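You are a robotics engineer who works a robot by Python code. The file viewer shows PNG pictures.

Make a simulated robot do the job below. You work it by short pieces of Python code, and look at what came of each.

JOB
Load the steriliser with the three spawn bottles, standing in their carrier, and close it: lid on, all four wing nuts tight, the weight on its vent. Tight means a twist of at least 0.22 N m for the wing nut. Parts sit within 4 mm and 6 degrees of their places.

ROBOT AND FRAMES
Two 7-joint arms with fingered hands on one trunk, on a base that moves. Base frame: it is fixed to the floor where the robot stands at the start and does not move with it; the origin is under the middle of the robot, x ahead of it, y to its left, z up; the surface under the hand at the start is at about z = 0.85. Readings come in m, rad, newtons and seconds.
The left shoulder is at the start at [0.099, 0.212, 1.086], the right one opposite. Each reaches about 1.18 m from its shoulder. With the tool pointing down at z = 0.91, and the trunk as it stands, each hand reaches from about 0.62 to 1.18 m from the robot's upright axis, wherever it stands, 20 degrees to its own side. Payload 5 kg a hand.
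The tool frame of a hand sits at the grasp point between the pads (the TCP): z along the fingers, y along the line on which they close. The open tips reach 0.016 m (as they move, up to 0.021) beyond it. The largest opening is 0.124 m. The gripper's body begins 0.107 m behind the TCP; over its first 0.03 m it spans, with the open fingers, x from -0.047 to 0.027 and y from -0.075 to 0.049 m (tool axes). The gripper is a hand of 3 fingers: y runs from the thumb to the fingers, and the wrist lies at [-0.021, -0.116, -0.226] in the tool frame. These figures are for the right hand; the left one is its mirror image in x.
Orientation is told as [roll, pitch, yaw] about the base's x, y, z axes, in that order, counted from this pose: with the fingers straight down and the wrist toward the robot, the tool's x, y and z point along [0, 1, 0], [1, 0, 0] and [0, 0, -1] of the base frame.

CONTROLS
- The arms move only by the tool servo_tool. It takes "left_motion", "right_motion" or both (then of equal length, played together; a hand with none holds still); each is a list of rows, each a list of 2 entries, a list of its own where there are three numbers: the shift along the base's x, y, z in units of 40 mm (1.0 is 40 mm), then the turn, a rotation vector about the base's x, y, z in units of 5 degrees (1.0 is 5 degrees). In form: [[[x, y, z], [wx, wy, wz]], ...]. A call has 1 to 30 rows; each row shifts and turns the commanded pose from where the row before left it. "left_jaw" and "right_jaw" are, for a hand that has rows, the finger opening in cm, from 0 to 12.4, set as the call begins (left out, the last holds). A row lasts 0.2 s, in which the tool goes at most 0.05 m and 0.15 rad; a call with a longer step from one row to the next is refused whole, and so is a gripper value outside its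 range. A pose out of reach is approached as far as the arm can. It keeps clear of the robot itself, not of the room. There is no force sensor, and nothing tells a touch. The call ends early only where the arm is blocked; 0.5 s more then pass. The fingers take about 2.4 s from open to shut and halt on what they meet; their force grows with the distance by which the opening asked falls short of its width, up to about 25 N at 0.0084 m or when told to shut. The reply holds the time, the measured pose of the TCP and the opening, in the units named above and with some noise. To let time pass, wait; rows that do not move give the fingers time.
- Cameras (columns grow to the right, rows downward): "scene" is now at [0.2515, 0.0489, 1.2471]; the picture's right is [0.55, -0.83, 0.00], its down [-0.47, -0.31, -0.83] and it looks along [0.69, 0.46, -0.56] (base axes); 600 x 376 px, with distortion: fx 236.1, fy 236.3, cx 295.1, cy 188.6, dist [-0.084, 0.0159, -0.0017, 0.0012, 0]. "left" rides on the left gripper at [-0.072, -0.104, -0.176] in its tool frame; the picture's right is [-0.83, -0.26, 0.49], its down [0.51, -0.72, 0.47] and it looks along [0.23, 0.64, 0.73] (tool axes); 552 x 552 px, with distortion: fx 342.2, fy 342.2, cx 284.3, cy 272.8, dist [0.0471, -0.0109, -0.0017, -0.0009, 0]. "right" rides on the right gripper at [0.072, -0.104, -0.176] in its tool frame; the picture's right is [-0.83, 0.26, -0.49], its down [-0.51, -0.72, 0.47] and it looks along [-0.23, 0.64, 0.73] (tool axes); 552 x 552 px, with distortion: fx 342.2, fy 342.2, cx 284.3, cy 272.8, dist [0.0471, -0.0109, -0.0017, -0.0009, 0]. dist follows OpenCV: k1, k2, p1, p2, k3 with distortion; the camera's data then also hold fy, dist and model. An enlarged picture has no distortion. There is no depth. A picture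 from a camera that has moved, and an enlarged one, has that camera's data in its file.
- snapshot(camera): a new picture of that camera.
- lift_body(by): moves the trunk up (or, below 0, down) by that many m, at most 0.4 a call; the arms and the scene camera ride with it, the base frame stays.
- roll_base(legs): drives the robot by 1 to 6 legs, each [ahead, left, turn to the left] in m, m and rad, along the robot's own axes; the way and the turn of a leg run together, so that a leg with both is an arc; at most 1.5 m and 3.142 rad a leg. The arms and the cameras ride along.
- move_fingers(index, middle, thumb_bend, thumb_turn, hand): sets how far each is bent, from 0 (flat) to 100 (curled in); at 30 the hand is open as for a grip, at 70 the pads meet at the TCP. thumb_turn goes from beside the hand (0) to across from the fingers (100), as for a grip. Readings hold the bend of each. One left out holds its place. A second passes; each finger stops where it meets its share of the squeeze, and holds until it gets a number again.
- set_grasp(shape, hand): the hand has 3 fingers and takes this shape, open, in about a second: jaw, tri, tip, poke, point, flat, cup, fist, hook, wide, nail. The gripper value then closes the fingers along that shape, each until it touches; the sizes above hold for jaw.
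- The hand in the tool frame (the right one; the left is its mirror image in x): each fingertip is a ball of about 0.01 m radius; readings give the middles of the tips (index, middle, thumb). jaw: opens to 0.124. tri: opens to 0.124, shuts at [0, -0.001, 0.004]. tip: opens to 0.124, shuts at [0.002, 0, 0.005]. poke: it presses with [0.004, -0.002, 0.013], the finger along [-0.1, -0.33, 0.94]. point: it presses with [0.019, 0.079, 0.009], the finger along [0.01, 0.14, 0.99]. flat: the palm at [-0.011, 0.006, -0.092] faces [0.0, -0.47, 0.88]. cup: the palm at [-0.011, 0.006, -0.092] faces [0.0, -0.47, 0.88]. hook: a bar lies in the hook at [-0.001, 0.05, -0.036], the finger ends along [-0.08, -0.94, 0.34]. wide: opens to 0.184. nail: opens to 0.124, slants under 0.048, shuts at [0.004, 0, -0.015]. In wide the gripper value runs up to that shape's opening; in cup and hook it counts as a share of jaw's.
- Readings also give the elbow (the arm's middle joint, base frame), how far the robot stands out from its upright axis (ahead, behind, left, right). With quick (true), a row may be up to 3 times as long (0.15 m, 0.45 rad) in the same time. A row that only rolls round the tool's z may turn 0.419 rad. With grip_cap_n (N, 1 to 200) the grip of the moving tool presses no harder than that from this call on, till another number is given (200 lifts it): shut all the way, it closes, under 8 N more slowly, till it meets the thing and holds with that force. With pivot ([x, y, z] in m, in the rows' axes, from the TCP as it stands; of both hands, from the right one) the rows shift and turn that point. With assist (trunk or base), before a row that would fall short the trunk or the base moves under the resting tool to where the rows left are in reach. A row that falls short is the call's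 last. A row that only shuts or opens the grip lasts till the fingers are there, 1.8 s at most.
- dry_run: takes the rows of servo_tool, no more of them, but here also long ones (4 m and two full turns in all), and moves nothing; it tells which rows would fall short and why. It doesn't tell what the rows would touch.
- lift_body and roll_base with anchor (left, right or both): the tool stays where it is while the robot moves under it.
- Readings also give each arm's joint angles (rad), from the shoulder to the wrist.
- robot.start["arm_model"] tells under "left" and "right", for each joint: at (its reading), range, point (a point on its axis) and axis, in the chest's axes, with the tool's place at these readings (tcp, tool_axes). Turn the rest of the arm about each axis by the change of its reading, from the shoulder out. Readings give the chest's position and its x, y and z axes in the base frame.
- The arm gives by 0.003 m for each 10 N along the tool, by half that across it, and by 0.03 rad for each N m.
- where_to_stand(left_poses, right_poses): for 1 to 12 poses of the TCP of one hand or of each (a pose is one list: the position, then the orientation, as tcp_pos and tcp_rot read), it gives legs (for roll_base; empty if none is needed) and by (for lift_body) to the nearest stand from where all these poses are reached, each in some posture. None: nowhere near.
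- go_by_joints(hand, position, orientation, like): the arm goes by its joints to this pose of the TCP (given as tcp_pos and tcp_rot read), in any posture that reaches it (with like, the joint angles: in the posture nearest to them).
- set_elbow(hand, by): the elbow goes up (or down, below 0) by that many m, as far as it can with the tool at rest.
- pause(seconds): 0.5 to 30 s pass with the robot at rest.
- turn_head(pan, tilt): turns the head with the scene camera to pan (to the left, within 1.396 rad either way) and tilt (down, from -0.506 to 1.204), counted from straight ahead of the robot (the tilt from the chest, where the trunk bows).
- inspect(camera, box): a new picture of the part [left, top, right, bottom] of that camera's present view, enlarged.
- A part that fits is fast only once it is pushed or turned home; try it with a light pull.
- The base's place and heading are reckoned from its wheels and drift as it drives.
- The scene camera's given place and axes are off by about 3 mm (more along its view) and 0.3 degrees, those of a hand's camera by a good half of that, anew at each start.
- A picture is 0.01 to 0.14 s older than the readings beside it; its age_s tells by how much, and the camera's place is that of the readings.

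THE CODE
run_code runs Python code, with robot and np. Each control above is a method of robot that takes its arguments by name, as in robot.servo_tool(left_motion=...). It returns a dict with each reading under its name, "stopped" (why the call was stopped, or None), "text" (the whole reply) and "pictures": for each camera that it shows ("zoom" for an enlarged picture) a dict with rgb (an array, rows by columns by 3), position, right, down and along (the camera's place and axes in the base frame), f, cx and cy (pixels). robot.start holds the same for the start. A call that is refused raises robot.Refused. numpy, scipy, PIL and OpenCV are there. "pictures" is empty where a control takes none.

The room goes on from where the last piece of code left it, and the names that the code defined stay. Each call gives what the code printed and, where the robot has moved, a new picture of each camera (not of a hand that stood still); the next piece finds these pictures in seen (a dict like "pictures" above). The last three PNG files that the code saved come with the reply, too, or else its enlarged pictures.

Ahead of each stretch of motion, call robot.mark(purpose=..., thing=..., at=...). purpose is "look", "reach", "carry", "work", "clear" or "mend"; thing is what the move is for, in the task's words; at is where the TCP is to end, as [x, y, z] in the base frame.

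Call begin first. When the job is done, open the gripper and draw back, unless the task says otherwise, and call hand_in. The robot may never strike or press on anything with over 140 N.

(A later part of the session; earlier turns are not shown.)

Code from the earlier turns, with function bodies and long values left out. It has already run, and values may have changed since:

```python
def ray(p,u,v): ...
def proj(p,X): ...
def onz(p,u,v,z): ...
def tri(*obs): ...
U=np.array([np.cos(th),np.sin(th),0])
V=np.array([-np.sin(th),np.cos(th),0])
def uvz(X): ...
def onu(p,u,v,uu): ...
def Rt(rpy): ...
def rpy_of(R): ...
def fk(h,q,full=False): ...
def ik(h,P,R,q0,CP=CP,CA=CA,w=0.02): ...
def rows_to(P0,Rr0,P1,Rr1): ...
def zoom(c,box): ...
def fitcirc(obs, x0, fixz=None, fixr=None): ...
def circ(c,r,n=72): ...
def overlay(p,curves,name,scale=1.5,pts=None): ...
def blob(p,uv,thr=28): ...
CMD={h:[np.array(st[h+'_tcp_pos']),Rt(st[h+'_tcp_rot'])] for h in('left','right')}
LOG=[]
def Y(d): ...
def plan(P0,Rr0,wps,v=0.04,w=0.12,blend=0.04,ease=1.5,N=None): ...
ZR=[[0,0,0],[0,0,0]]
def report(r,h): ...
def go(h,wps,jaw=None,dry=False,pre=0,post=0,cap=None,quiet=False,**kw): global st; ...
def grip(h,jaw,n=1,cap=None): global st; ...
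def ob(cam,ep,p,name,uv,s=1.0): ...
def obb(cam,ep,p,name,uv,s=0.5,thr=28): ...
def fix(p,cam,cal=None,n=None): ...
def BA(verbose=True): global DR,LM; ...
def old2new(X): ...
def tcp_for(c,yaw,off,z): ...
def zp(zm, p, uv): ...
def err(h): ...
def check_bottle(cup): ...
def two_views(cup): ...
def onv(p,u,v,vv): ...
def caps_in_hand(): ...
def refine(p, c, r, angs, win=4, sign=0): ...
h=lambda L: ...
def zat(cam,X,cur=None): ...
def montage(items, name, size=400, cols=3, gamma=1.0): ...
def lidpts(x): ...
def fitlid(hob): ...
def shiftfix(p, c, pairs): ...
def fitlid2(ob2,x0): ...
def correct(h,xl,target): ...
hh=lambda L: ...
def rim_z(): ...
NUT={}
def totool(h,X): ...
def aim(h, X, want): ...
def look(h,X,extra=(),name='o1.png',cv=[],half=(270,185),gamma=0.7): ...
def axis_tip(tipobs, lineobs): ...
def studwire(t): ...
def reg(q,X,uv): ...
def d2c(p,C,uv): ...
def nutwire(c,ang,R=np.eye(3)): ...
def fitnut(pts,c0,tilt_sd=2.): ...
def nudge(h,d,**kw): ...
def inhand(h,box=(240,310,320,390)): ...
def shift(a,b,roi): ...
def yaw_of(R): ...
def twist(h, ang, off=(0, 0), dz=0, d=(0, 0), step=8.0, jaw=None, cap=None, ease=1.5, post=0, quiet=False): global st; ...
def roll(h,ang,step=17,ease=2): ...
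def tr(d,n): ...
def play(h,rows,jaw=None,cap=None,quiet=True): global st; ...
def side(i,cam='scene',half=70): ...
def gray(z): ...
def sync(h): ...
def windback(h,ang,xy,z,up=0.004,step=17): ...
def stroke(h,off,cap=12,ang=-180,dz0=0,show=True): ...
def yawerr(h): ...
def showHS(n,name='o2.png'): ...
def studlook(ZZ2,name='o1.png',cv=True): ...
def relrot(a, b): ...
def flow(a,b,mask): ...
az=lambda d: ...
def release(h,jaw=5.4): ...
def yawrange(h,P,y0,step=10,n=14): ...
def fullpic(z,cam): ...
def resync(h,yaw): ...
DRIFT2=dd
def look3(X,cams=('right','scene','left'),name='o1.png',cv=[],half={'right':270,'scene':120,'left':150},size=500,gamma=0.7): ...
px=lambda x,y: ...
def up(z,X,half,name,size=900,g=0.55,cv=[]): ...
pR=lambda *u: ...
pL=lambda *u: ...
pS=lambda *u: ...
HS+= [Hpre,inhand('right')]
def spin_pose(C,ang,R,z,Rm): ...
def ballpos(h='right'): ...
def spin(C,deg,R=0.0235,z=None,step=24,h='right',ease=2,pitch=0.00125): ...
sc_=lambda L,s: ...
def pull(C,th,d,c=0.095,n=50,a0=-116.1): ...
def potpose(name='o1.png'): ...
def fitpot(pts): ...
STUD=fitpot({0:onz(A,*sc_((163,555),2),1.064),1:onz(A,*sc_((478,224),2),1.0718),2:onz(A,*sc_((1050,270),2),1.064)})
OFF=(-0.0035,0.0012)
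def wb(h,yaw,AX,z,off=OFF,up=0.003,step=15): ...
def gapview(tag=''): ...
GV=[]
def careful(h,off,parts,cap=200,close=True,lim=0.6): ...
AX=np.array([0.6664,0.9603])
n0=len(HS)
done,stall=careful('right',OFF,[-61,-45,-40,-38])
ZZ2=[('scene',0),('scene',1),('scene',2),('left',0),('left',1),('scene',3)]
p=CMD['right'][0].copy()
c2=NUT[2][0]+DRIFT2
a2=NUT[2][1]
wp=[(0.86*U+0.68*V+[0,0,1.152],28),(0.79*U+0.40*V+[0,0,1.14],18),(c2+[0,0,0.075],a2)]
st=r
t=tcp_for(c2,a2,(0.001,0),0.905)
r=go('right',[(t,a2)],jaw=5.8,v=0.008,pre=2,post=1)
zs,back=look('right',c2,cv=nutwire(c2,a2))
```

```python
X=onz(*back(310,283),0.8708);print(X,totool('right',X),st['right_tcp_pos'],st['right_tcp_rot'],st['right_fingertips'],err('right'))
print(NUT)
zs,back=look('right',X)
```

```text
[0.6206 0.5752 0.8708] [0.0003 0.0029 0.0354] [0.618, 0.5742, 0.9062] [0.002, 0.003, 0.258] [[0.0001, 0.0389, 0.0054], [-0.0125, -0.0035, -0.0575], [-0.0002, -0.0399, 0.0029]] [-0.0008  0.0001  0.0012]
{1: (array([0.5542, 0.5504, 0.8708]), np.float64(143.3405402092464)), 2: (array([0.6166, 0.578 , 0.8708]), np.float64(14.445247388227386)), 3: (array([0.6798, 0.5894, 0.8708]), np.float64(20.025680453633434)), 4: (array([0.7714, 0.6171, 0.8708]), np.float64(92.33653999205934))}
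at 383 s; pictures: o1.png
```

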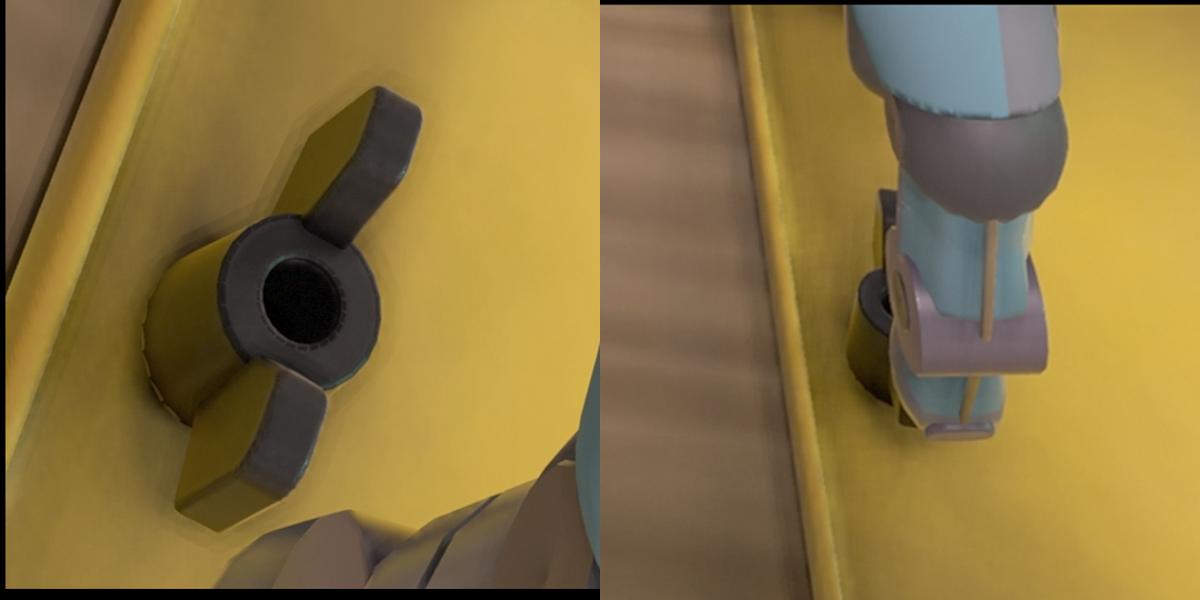

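```python
X=onz(*back(300,302),0.8708);print(X,totool('right',X))
# wing direction
a=onz(*back(400,115),0.8788);b=onz(*back(290,440),0.8788);print(np.degrees(np.arctan2(*(a-b)[[1,0]])),(a+b)/2)
robot.mark(purpose='reach',thing='wing nut 3',at=[float(X[0]),float(X[1]),0.874])
T=aim('right',X,(0,-0.0003,0.0032));print(T)
go('right',[(T,None)],v=0.008,post=1)
zs,back=look('right',X)
print(totool('right',X))
```

```text
[0.6205 0.5752 0.8708] [0.0002 0.0028 0.0354]
14.410842586994224 [0.622  0.5747 0.8788]
[0.6216 0.5751 0.8728]
right t 384.9 stop None pos [0.6191 0.575  0.873 ] rpy [ 0.1  0.2 14.8] err mm [-2.5 -0.1  0.2] deg [0.07 0.2  0.34] w 0.0578
[-0.0002  0.0014  0.0022]
at 385 s; pictures: scene, right, o1.png
```

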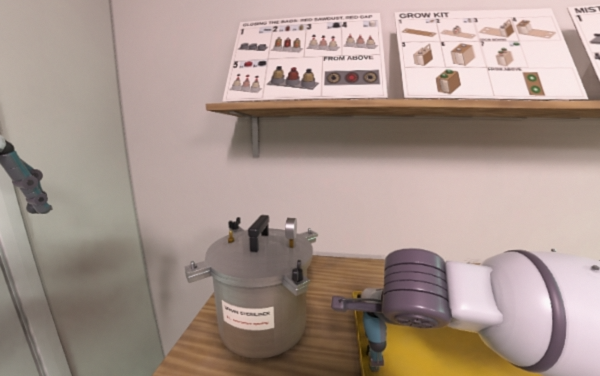

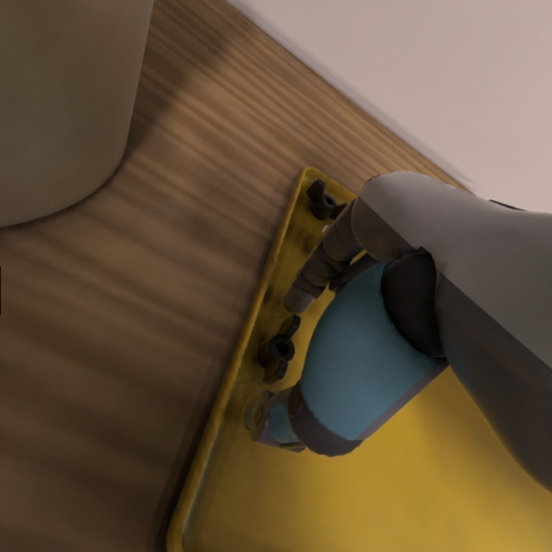

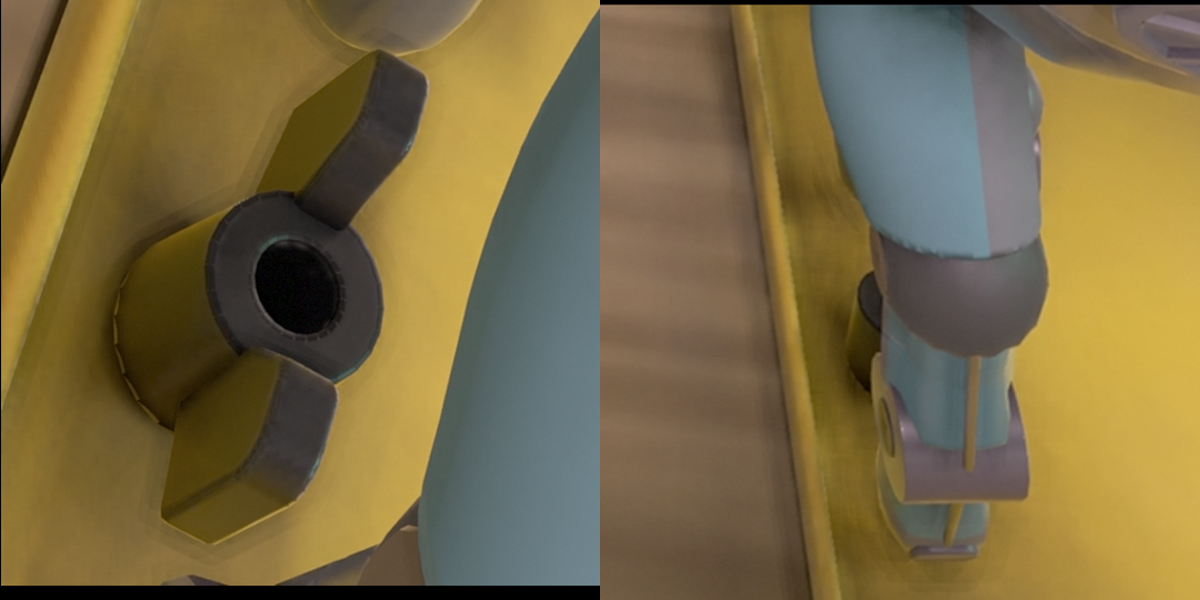

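```python
X=onz(*back(296,287),0.8708);print(X,totool('right',X))
grip('right',0,n=1,cap=10)
zs,back=look('right',X)
```

```text
[0.6213 0.5761 0.8708] [0.0005 0.0024 0.0022]
right t 386.7 stop None pos [0.619  0.575  0.8732] rpy [ 0.1  0.2 14.8] err mm [-2.6 -0.1  0.4] deg [0.07 0.2  0.34] w 0.0396
   tips [[0.0011, 0.0297, 0.0049], [-0.0127, -0.0049, -0.064], [-0.0009, -0.0303, 0.0025]] bend [57.0, 97.0, 57.0, 100.0]
at 387 s; pictures: scene, right, o1.png
```

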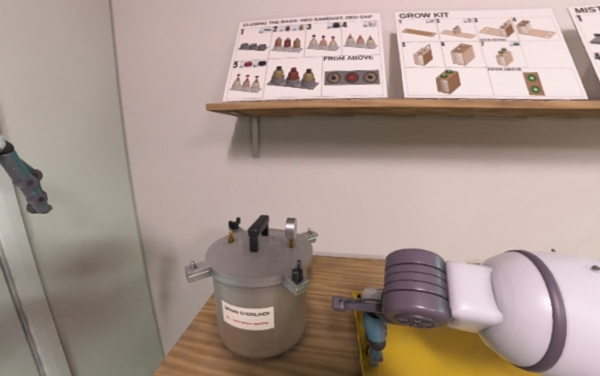

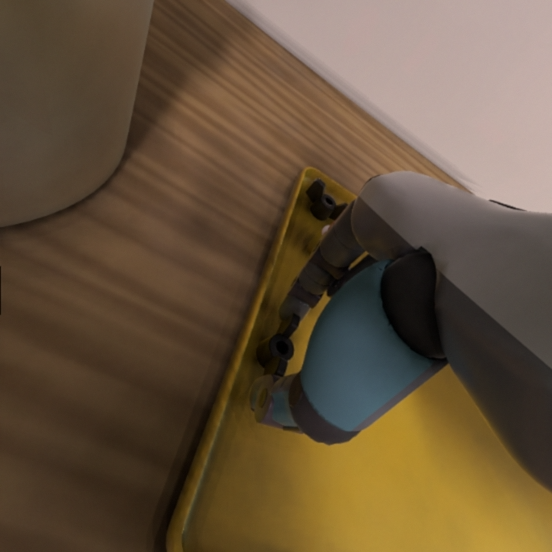

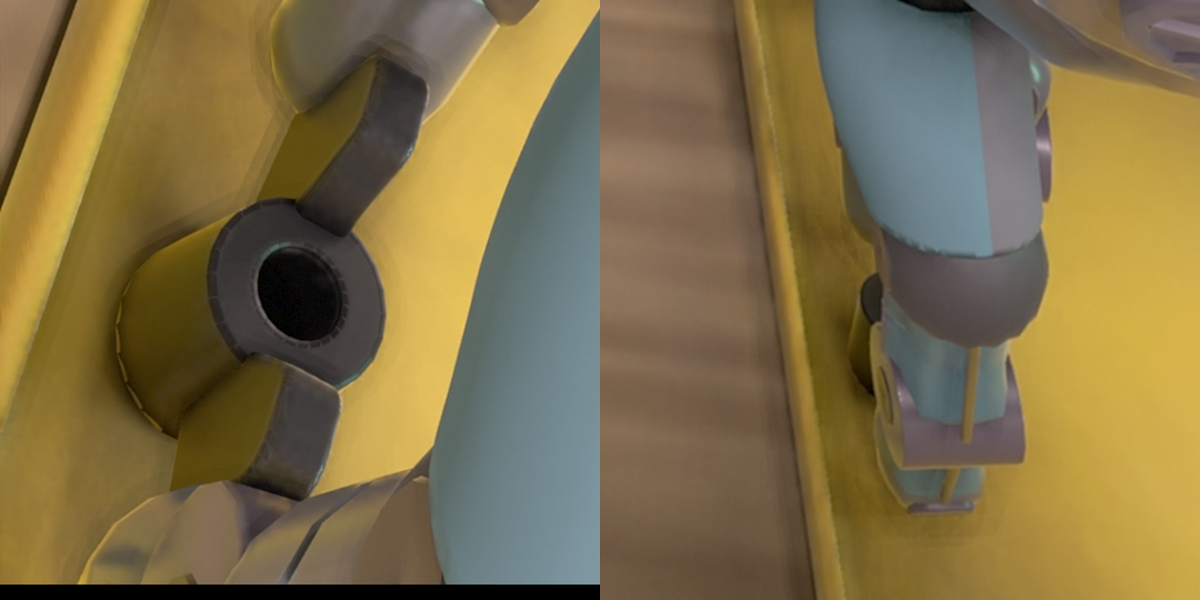

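```python
X=onz(*back(300,294),0.8708);print(X,totool('right',X))
NIN=totool('right',X)
print(STUD)
raw,back=studlook([('scene',0),('left',0),('scene',2)])
```

```text
[0.6217 0.5764 0.8708] [0.0007 0.003  0.0024]
[[0.4784 0.8963 1.0643]
 [0.6689 0.9588 1.0643]
 [0.7315 0.7683 1.0643]
 [0.5409 0.7057 1.0643]]
at 387 s; pictures: o1.png
```

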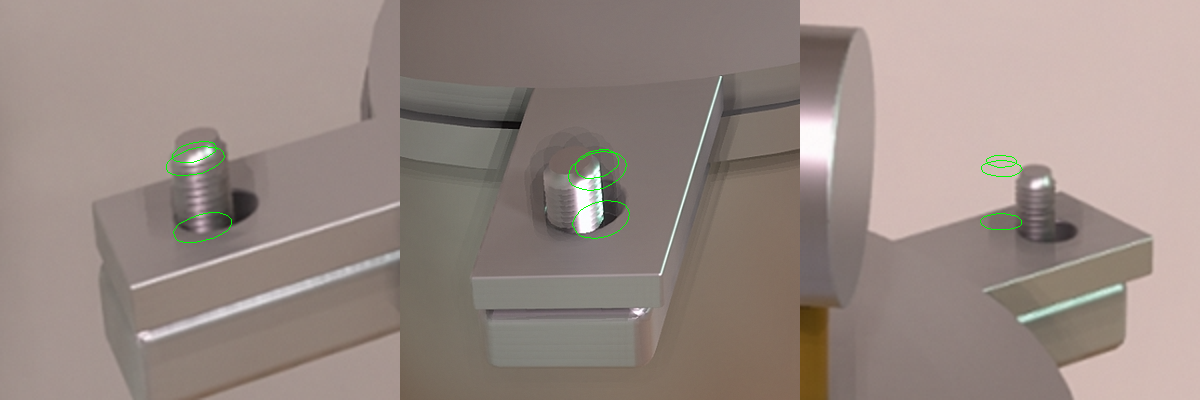

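```python
a=back(198,136);b=back(572,163);c=back(1035,170)
print(tri(a,b),onz(*a,1.0643),onz(*b,1.0643),onz(*c,1.0643))
```

```text
(array([0.4812, 0.8991, 1.0643]), array([0.5, 0.5])) [0.4819 0.8995 1.0643] [0.4806 0.8992 1.0643] [0.7301 0.7608 1.0643]
at 387 s; pictures: none, as the robot has not moved
```

```python
STUD[0]=[0.4812,0.8993,1.0643];STUD[2]=[0.7301,0.7608,1.0643]
resync('right',0)
OFF3=(0.0005,0.001)
P0=CMD['right'][0].copy()
T=tcp_for(STUD[0],128,OFF3,1.094)
robot.mark(purpose='carry',thing='wing nut 3',at=[float(T[0]),float(T[1]),1.078])
go('right',[(P0+[0,0,0.024],None)],v=0.008,ease=1)
HS.append(inhand('right'))
wps=[(P0+[0,0,0.10],None),((0.575,0.62,1.125),45),((0.50,0.77,1.14),90),((T[0],T[1],1.135),128),(T,128)]
rows,_,_=plan(*CMD['right'],wps,v=0.035,w=0.12);print(len(rows))
print(robot.dry_run(right_motion=rows[:30])['text'])
showHS(1)
```

```text
right t 388.2 stop None pos [0.6217 0.5755 0.8973] rpy [ 0.1  0.2 14.8] err mm [2.7 0.5 0.1] deg [0. 0. 0.] w 0.039
22
every row is in reach
right fingertips at the last pose, as now bent (base frame): [[0.465, 0.921, 1.089], [0.495, 0.905, 1.165], [0.502, 0.875, 1.091]]
at 388 s; pictures: scene, right, o2.png
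```

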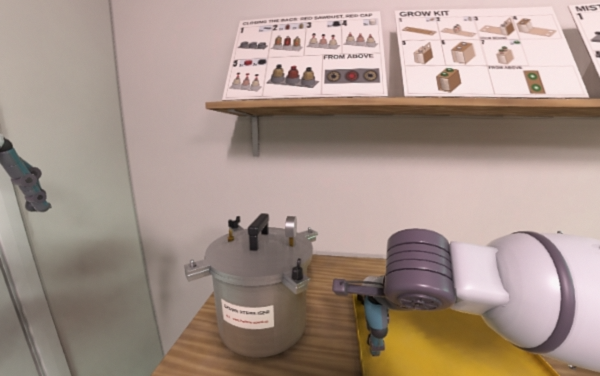

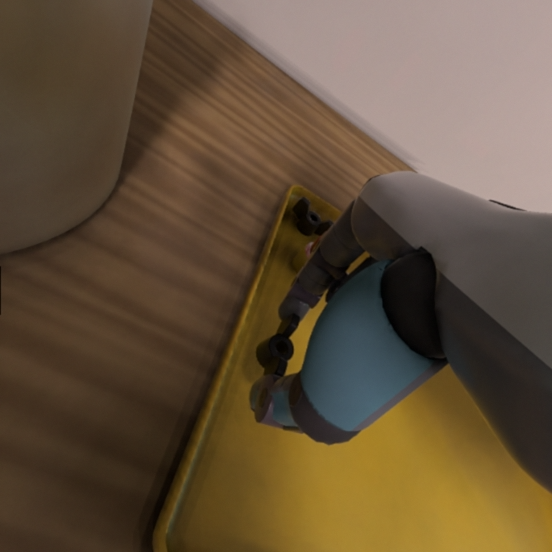

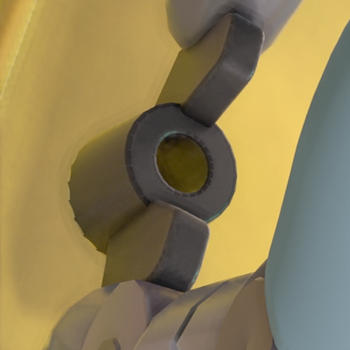

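```python
CMD['right'][0]=CMD['right'][0]+np.array([0.001,0,0])
go('right',wps,v=0.035,w=0.12,post=1)
zs,back=look3(STUD[0]+[0,0,0.012])
```

```text
right t 393.0 stop None pos [0.483  0.8978 1.0933] rpy [  0.    0.  127.4] err mm [ 0.8 -1.  -0.7] deg [ 0.    0.   -0.63] w 0.0388
at 393 s; pictures: scene, right, o1.png
```

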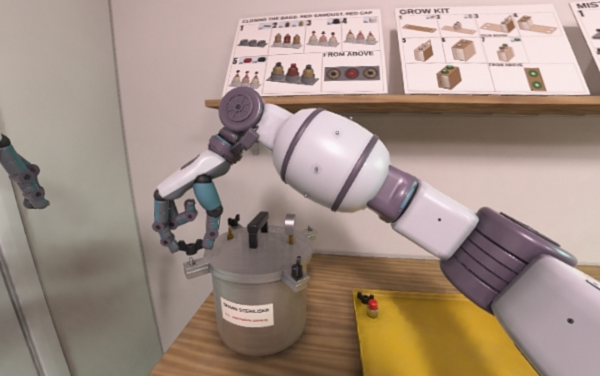

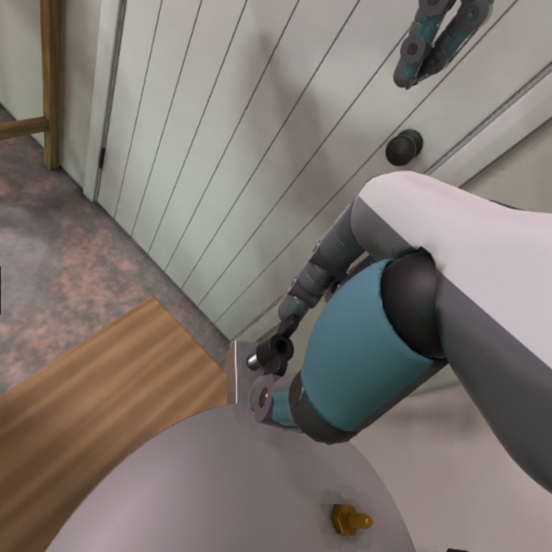

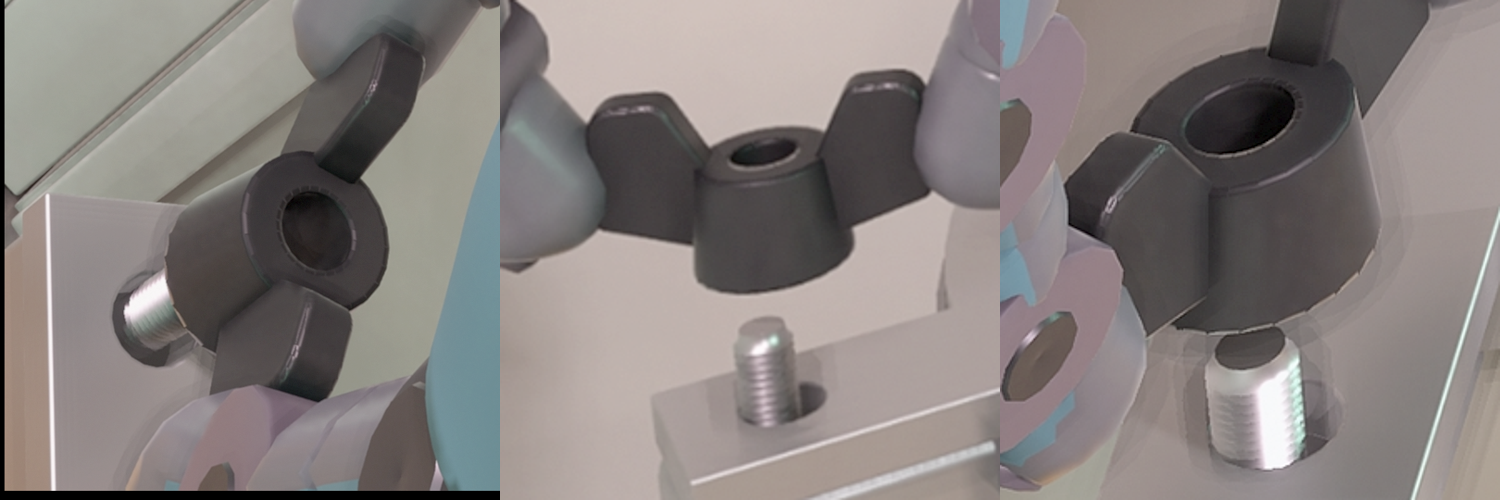

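```python
def fit2(S,sc,lf,c0=None):
    # each: dict tip, c, bot(list)
    pts=[]
    for d in (sc,lf):
        p,u,v=back(*d['tip']);q=reg(p,S+d.get('dz',0),(u,v))
        pts.append((q,'c',np.array(back(*d['c'])[1:])))
        for b in d['bot']: pts.append((q,'bot',back(*b)[1:]))
    top,R,bot=fitnut(pts,S+[0,0,0.026] if c0 is None else c0)
    print('bottom - tip mm',((bot-S)*1000).round(1),'top - tip',((top-S)*1000).round(1),'in tool',totool('right',top))
    return top,R,bot
top,R,bot=fit2(STUD[0],dict(tip=(762,325),c=(764,152),bot=[(700,283),(730,293),(770,292),(810,281),(845,260)]),
 dict(tip=(1250,348),c=(1240,118),bot=[(1200,331),(1250,329),(1300,312),(1345,283),(1372,248)]))
```

```text
nut top [0.4836 0.8979 1.0901] tilt [ 0.8 -0.7] res [ 0.6  0.4  1.5  0.7  0.8  0.5  0.1  0.2  0.4 -0.9 -0.4 -0.9 -0.6  0.2  0.4 -0.4]
bottom - tip mm [ 2.6 -1.2  9.8] top - tip [ 2.4 -1.4 25.8] in tool [-0.0005 -0.0003  0.0032]
at 393 s; pictures: none, as the robot has not moved
```

```python
nudge('right',[-0.0025,0.0013,-0.0068])
zs,back=look3(STUD[0]+[0,0,0.007])
```

```text
right t 393.9 stop None pos [0.4799 0.8991 1.0876] rpy [ -0.2   0.1 127.9] err mm [ 0.2 -1.   0.4] deg [ 0.02 -0.21 -0.12] w 0.0388
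at 394 s; pictures: scene, right, o1.png
```

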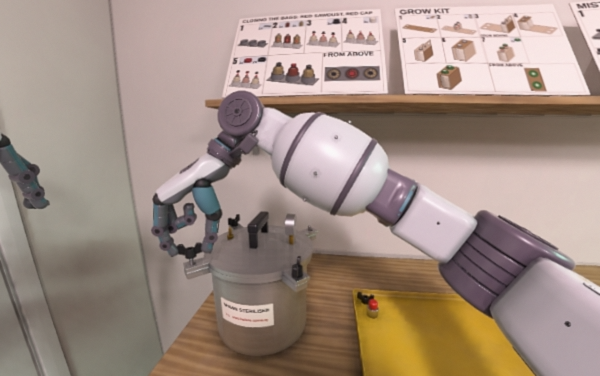

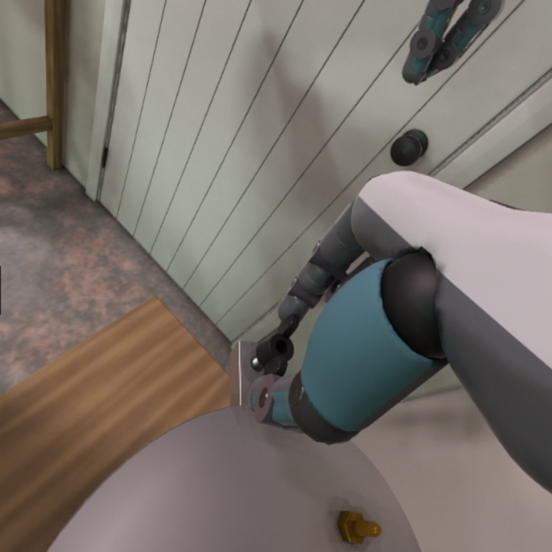

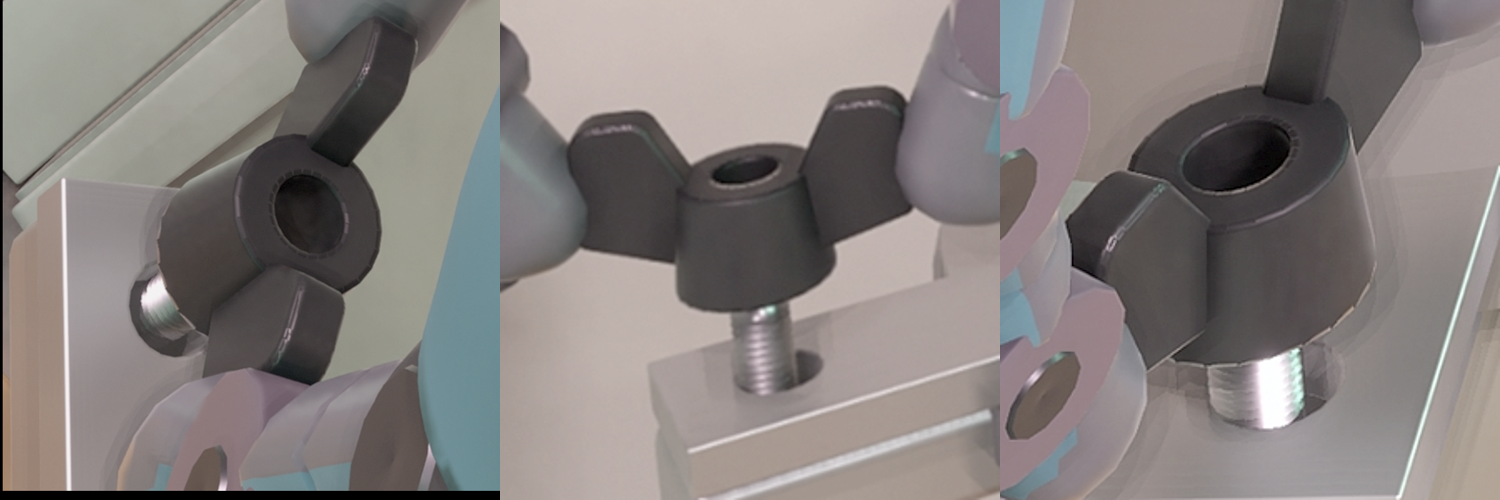

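```python
top,R,bot=fit2(STUD[0],dict(tip=(760,293),c=(746,171),bot=[(682,300),(712,311),(752,310),(792,299),(827,278)]),
 dict(tip=(1250,308),c=(1236,155),bot=[(1200,366),(1250,363),(1300,345),(1342,316),(1368,283)]),c0=STUD[0]+[0,0,0.02])
```

```text
nut top [0.4813 0.8993 1.0833] tilt [ 0.8 -0.4] res [ 1.1 -0.7  1.2  0.6  0.7  0.5  0.3  0.4  1.4 -0.5 -0.3 -1.  -1.1  0.5  0.4 -0.2]
bottom - tip mm [0.3 0.2 3. ] top - tip [ 0.1 -0.  19. ] in tool [-0.0012 -0.0007  0.0043]
at 394 s; pictures: none, as the robot has not moved
```

```python
nudge('right',[-0.0002,-0.0001,-0.0113],v=0.003)
zs,back=look3(STUD[0]+[0,0,0.002])
```

```text
right t 395.2 stop None pos [0.4807 0.9006 1.0769] rpy [ -0.2   0.1 127.9] err mm [1.2 0.6 1. ] deg [ 0.02 -0.21 -0.12] w 0.0388
at 395 s; pictures: scene, right, o1.png
```

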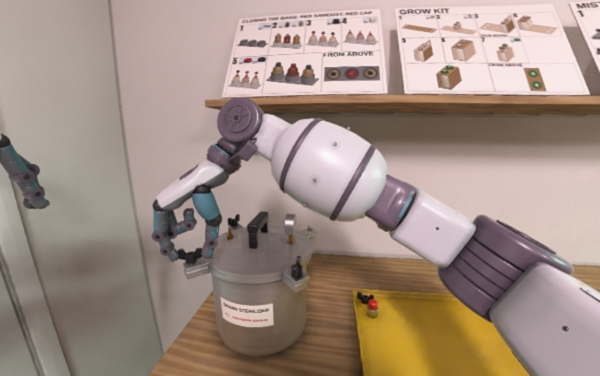

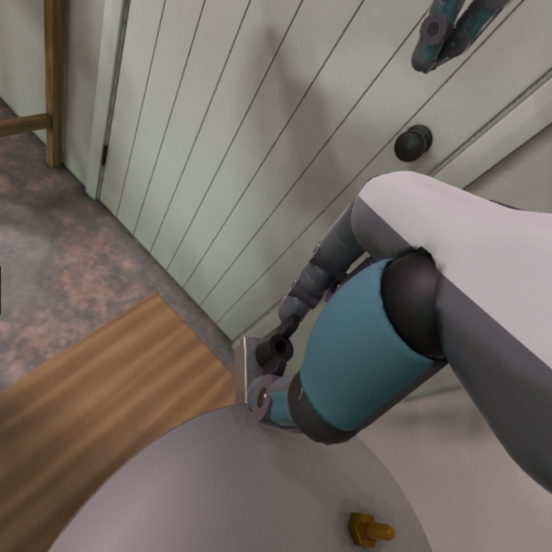

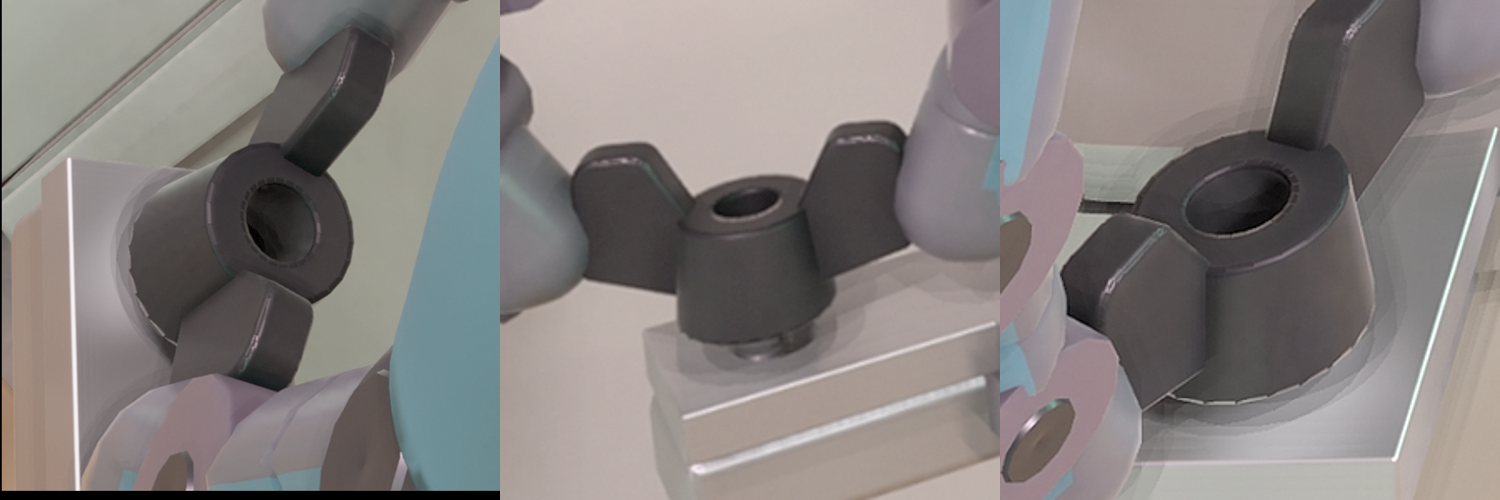

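```python
robot.mark(purpose='work',thing='wing nut 3',at=[0.481,0.899,1.071])
HS.append(inhand('right'))
r=twist('right',-84,off=(0,0),dz=-0.0004,step=8.0);HS.append(inhand('right'))
r=twist('right',-84,off=(0,0),dz=-0.0004,step=8.0);HS.append(inhand('right'))
showHS(3)
zs,back=look3(STUD[0]+[0,0,0.002])
```

```text
right t 398.0 stop None pos [0.4799 0.8988 1.0759] rpy [ 0.2  0.1 43.6] err mm [ 0.4 -1.2  0.4] deg [ 0.08  0.16 -0.4 ] w 0.0389
   tips [[0.0014, 0.0284, 0.0051], [-0.0136, -0.0025, -0.0711], [0.0005, -0.0308, 0.0038]]
right t 400.9 stop None pos [0.4793 0.9    1.0769] rpy [  0.2  -0.1 -40.3] err mm [-0.2 -0.   1.8] deg [ 0.14 -0.19 -0.34] w 0.0381
   tips [[0.0012, 0.0296, 0.0037], [-0.0136, -0.0025, -0.0711], [-0.0002, -0.0302, 0.0035]]
at 401 s; pictures: scene, right, o2.png, o1.png
```

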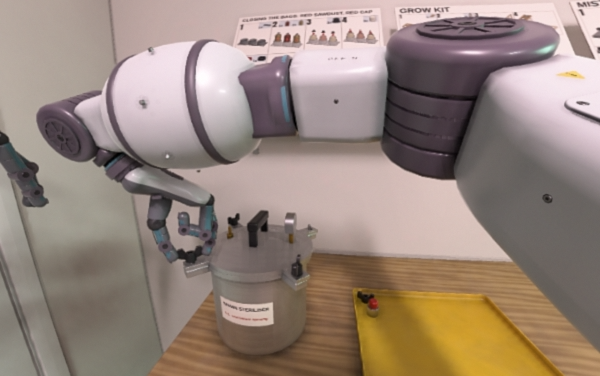

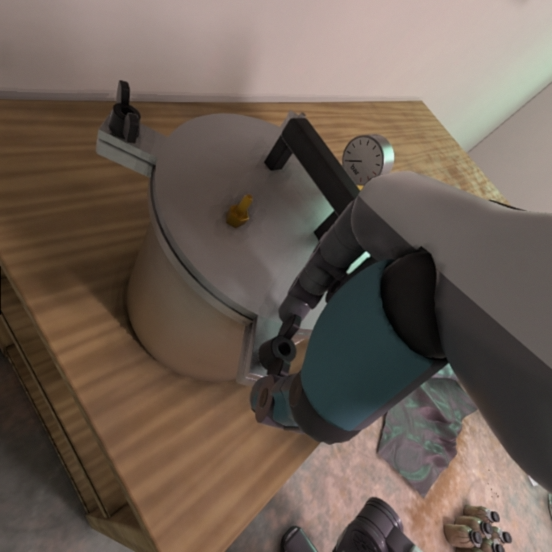

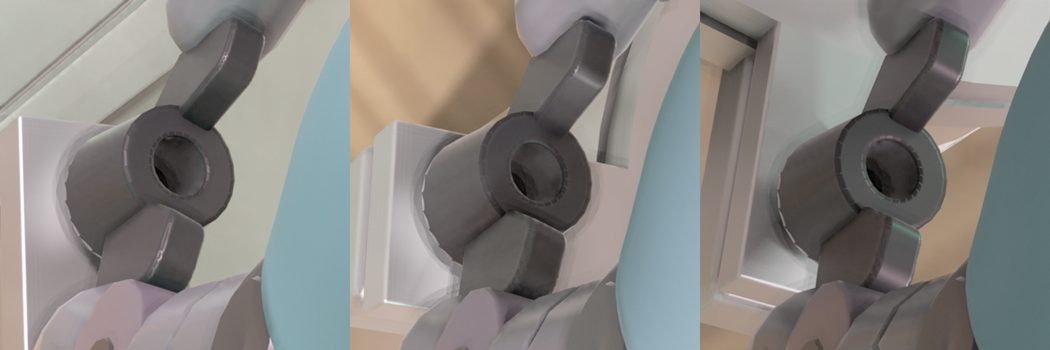

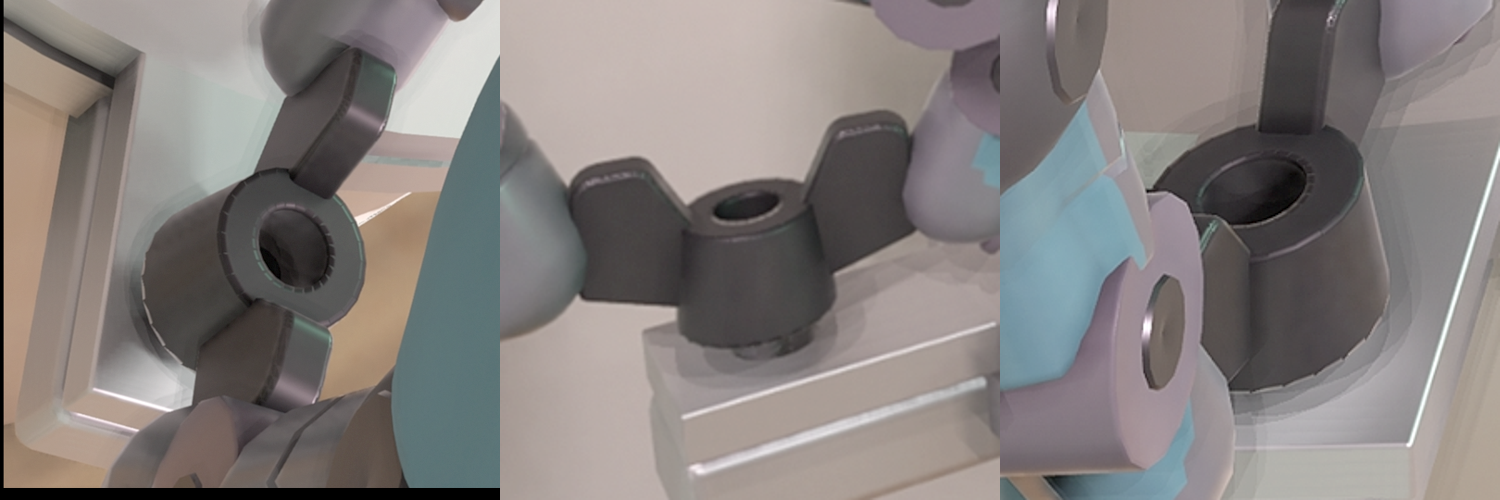

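```python
AX=np.array([0.4800,0.8996])
play('right',[ZR],jaw=5.8)
resync('right',0)
T=tcp_for(AX,50,OFF,1.108)
go('right',[(CMD['right'][0]+[0,0,0.02],None),(T,50)],v=0.02,w=0.14,blend=0.01)
r=robot.set_grasp(shape='jaw',hand='right');st=r;LOG.append(r)
T=tcp_for(AX,50,OFF,1.0745)
go('right',[(T,50)],v=0.006,jaw=5.4,post=1)
zs,back=look3(STUD[0]+[0,0,0.002])
print(totool('right',np.r_[AX,1.072]),st['right_fingertips'])
```

```text
right t 405.9 stop None pos [0.4759 0.902  1.106 ] rpy [ 0.1 -0.2 50.3] err mm [-0.6  1.1 -2. ] deg [ 0.17 -0.07  0.31] w 0.058
right t 409.1 stop None pos [0.4773 0.9006 1.0738] rpy [ 0.1 -0.2 50.3] err mm [ 0.8 -0.3 -0.7] deg [ 0.21 -0.02  0.31] w 0.0535
[-0.0027  0.0009  0.0018] [[0.009, 0.036, 0.0054], [-0.0152, 0.0372, 0.0047], [0.0, -0.0382, 0.0038]]
at 409 s; pictures: scene, right, o1.png
```

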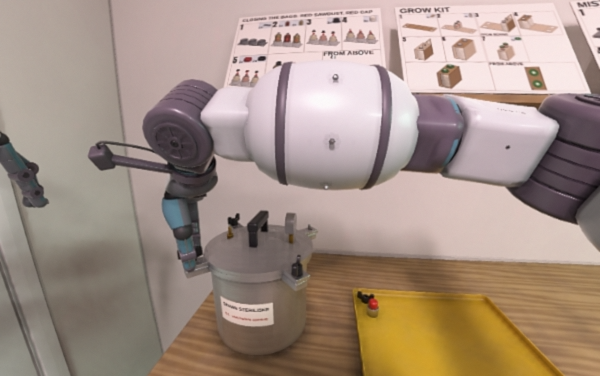

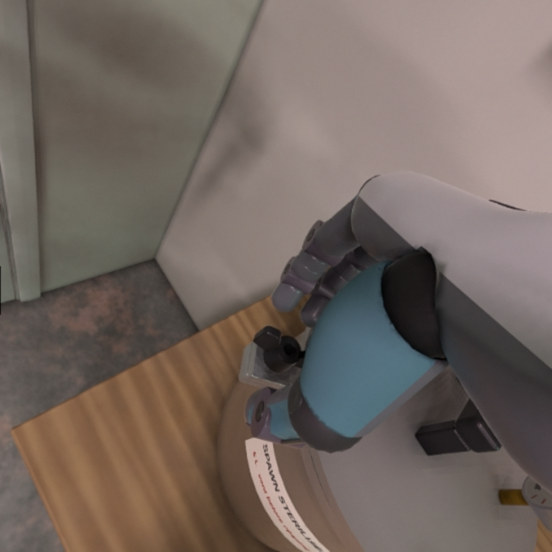

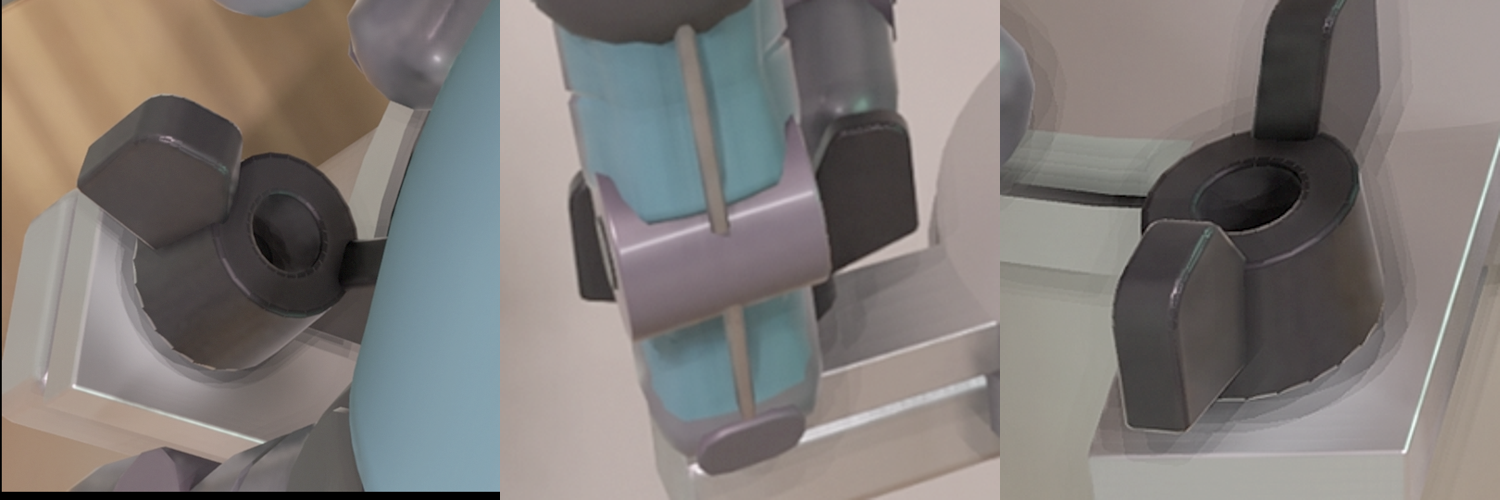

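```python
X=onz(*back(287,233),1.0715);print(X,totool('right',X))
o=totool('right',X)[:2];print('off',o)
r=stroke('right',OFF,cap=12,ang=-90)
print(err('right'))
showHS(2)
```

```text
[0.4829 0.8991 1.0715] [-0.0053  0.0025  0.0023]
off [-0.0053  0.0025]
right t 414.4 stop None pos [0.4816 0.9015 1.0745] rpy [ -0.1  -0.1 -39.8] err mm [ 0.3 -1.6  0.4] deg [-0.12 -0.05  0.18] w 0.0071
   tips [[0.0081, 0.012, 0.0036], [-0.0157, 0.0114, 0.0054], [0.0003, -0.0157, 0.0029]]
[ 0.0003 -0.0016  0.0004]
at 414 s; pictures: scene, right, o2.png
```

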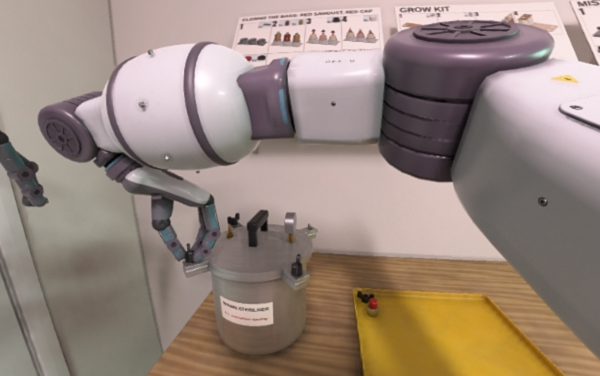

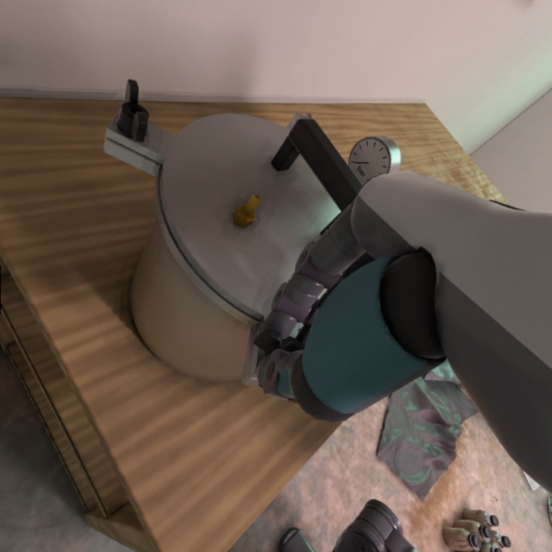

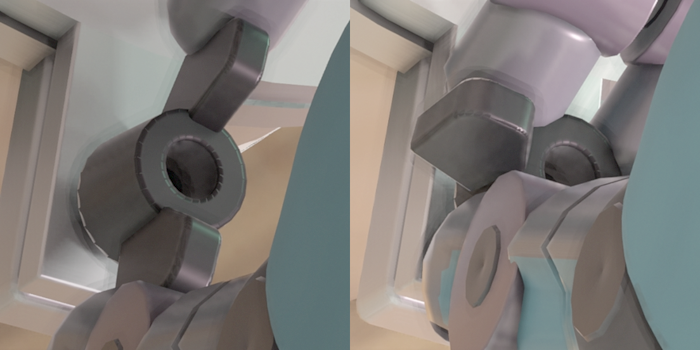

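```python
AX=np.array([0.4806,0.8992]);TOT=258
def cyc(n,yaw,z0,h='right'):
    global TOT
    for k in range(n):
        wb(h,yaw,AX,z0-0.00062*k)
        r=stroke(h,OFF,cap=12);TOT+=180
        t=np.array(r[h+'_fingertips']);print('   TOT',TOT,'yawerr',round(yawerr(h),2))
        if (t[1,1]-t[2,1])>0.031 or abs(t[2,0])>0.003 or np.abs(err(h)).max()>0.005: print('LOAD');break
cyc(2,140,1.0738)
showHS(2)
zs,back=look3(STUD[0]+[0,0,-0.002])
```

```text
right t 420.1 stop None pos [0.4799 0.8964 1.0745] rpy [  0.1   0.  140.1] err mm [ 1.1 -0.2  0.8] deg [-0.04  0.04  0.15] w 0.0529
right t 427.5 stop None pos [0.4819 0.9022 1.0732] rpy [  0.1  -0.2 -40. ] err mm [ 0.4 -1.3  0.1] deg [-0.06 -0.25  0.01] w 0.0068
   tips [[0.0082, 0.0116, 0.0045], [-0.0157, 0.0128, 0.0058], [-0.0012, -0.0155, 0.0029]]
   TOT 438 yawerr 0.01
right t 433.2 stop None pos [0.478  0.8971 1.0716] rpy [  0.1   0.1 140.1] err mm [-0.6  0.9 -0.8] deg [-0.08 -0.01  0.15] w 0.0529
right t 440.9 stop None pos [0.4818 0.9037 1.0728] rpy [  0.2  -0.2 -39.9] err mm [0.5 0.6 1.1] deg [-0.02 -0.29  0.07] w 0.0103
   tips [[0.0079, 0.0119, 0.0044], [-0.0162, 0.0127, 0.004], [-0.0002, -0.0153, 0.0031]]
   TOT 618 yawerr 0.07
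at 441 s; pictures: scene, right, o2.png, o1.png
```

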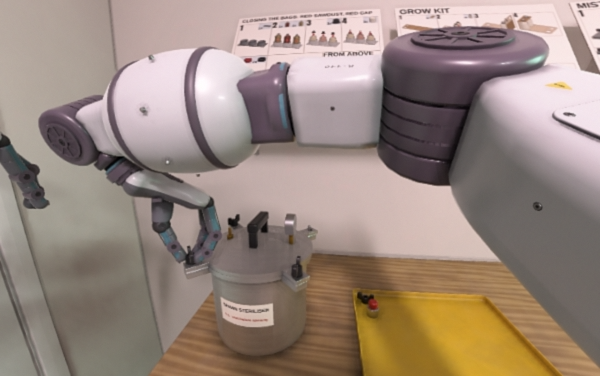

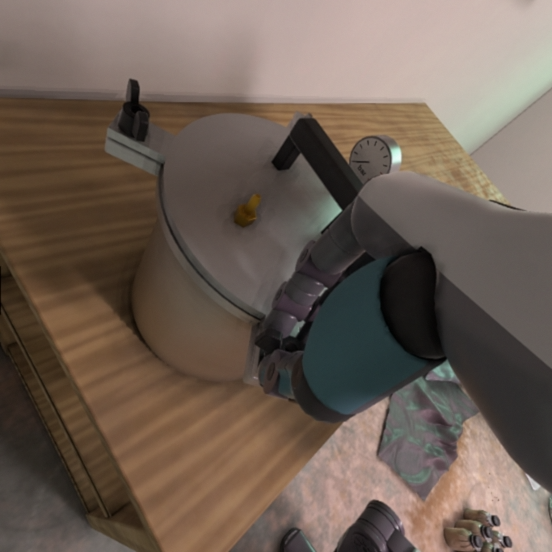

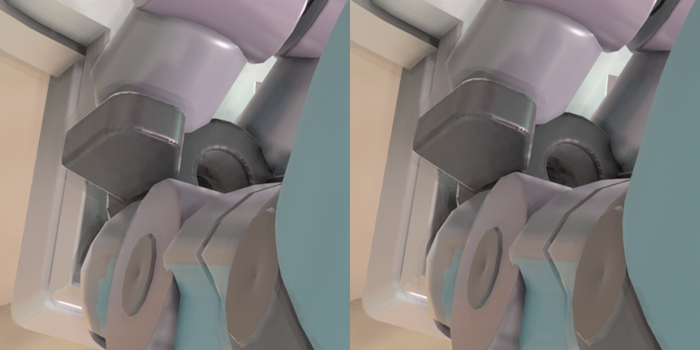

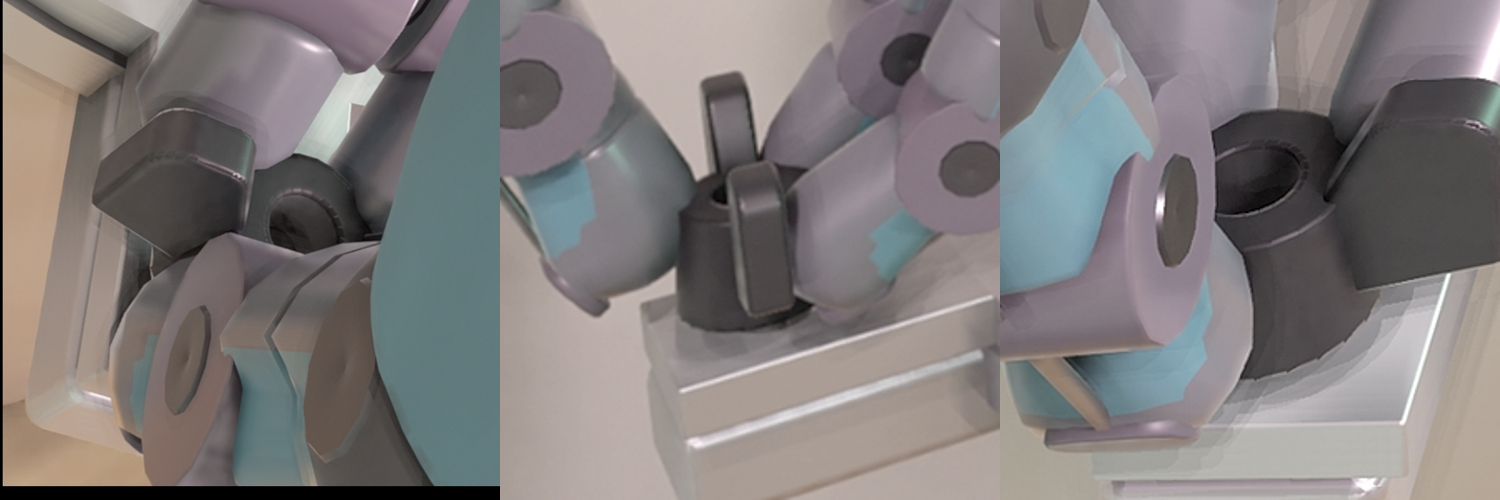

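```python
cyc(2,140,1.0728)
showHS(2)
zs,back=look3(STUD[0]+[0,0,-0.002])
```

```text
right t 446.6 stop None pos [0.4784 0.8948 1.0722] rpy [ -0.2  -0.1 139.7] err mm [-0.5 -0.2  0.8] deg [ 0.25 -0.06 -0.26] w 0.0539
right t 454.5 stop None pos [0.4817 0.903  1.0725] rpy [  0.2  -0.1 -40. ] err mm [0.1 1.1 1.8] deg [ 0.09 -0.15 -0.05] w 0.0085
   tips [[0.0083, 0.0124, 0.0053], [-0.0167, 0.0135, 0.0038], [0.0015, -0.0145, 0.0032]]
   TOT 798 yawerr -0.05
right t 460.3 stop None pos [0.4785 0.8965 1.0728] rpy [  0.2  -0.1 139.9] err mm [0.3 1.4 2.6] deg [-0.06  0.2  -0.14] w 0.0533
right t 467.9 stop None pos [0.4807 0.9037 1.0718] rpy [  0.1  -0.1 -40.3] err mm [-0.2  1.7  2.3] deg [ 0.01 -0.08 -0.28] w 0.0091
   tips [[0.0081, 0.0111, 0.0039], [-0.0154, 0.0126, 0.0049], [0.0008, -0.0155, 0.003]]
   TOT 978 yawerr -0.28
at 468 s; pictures: scene, o2.png, o1.png
```

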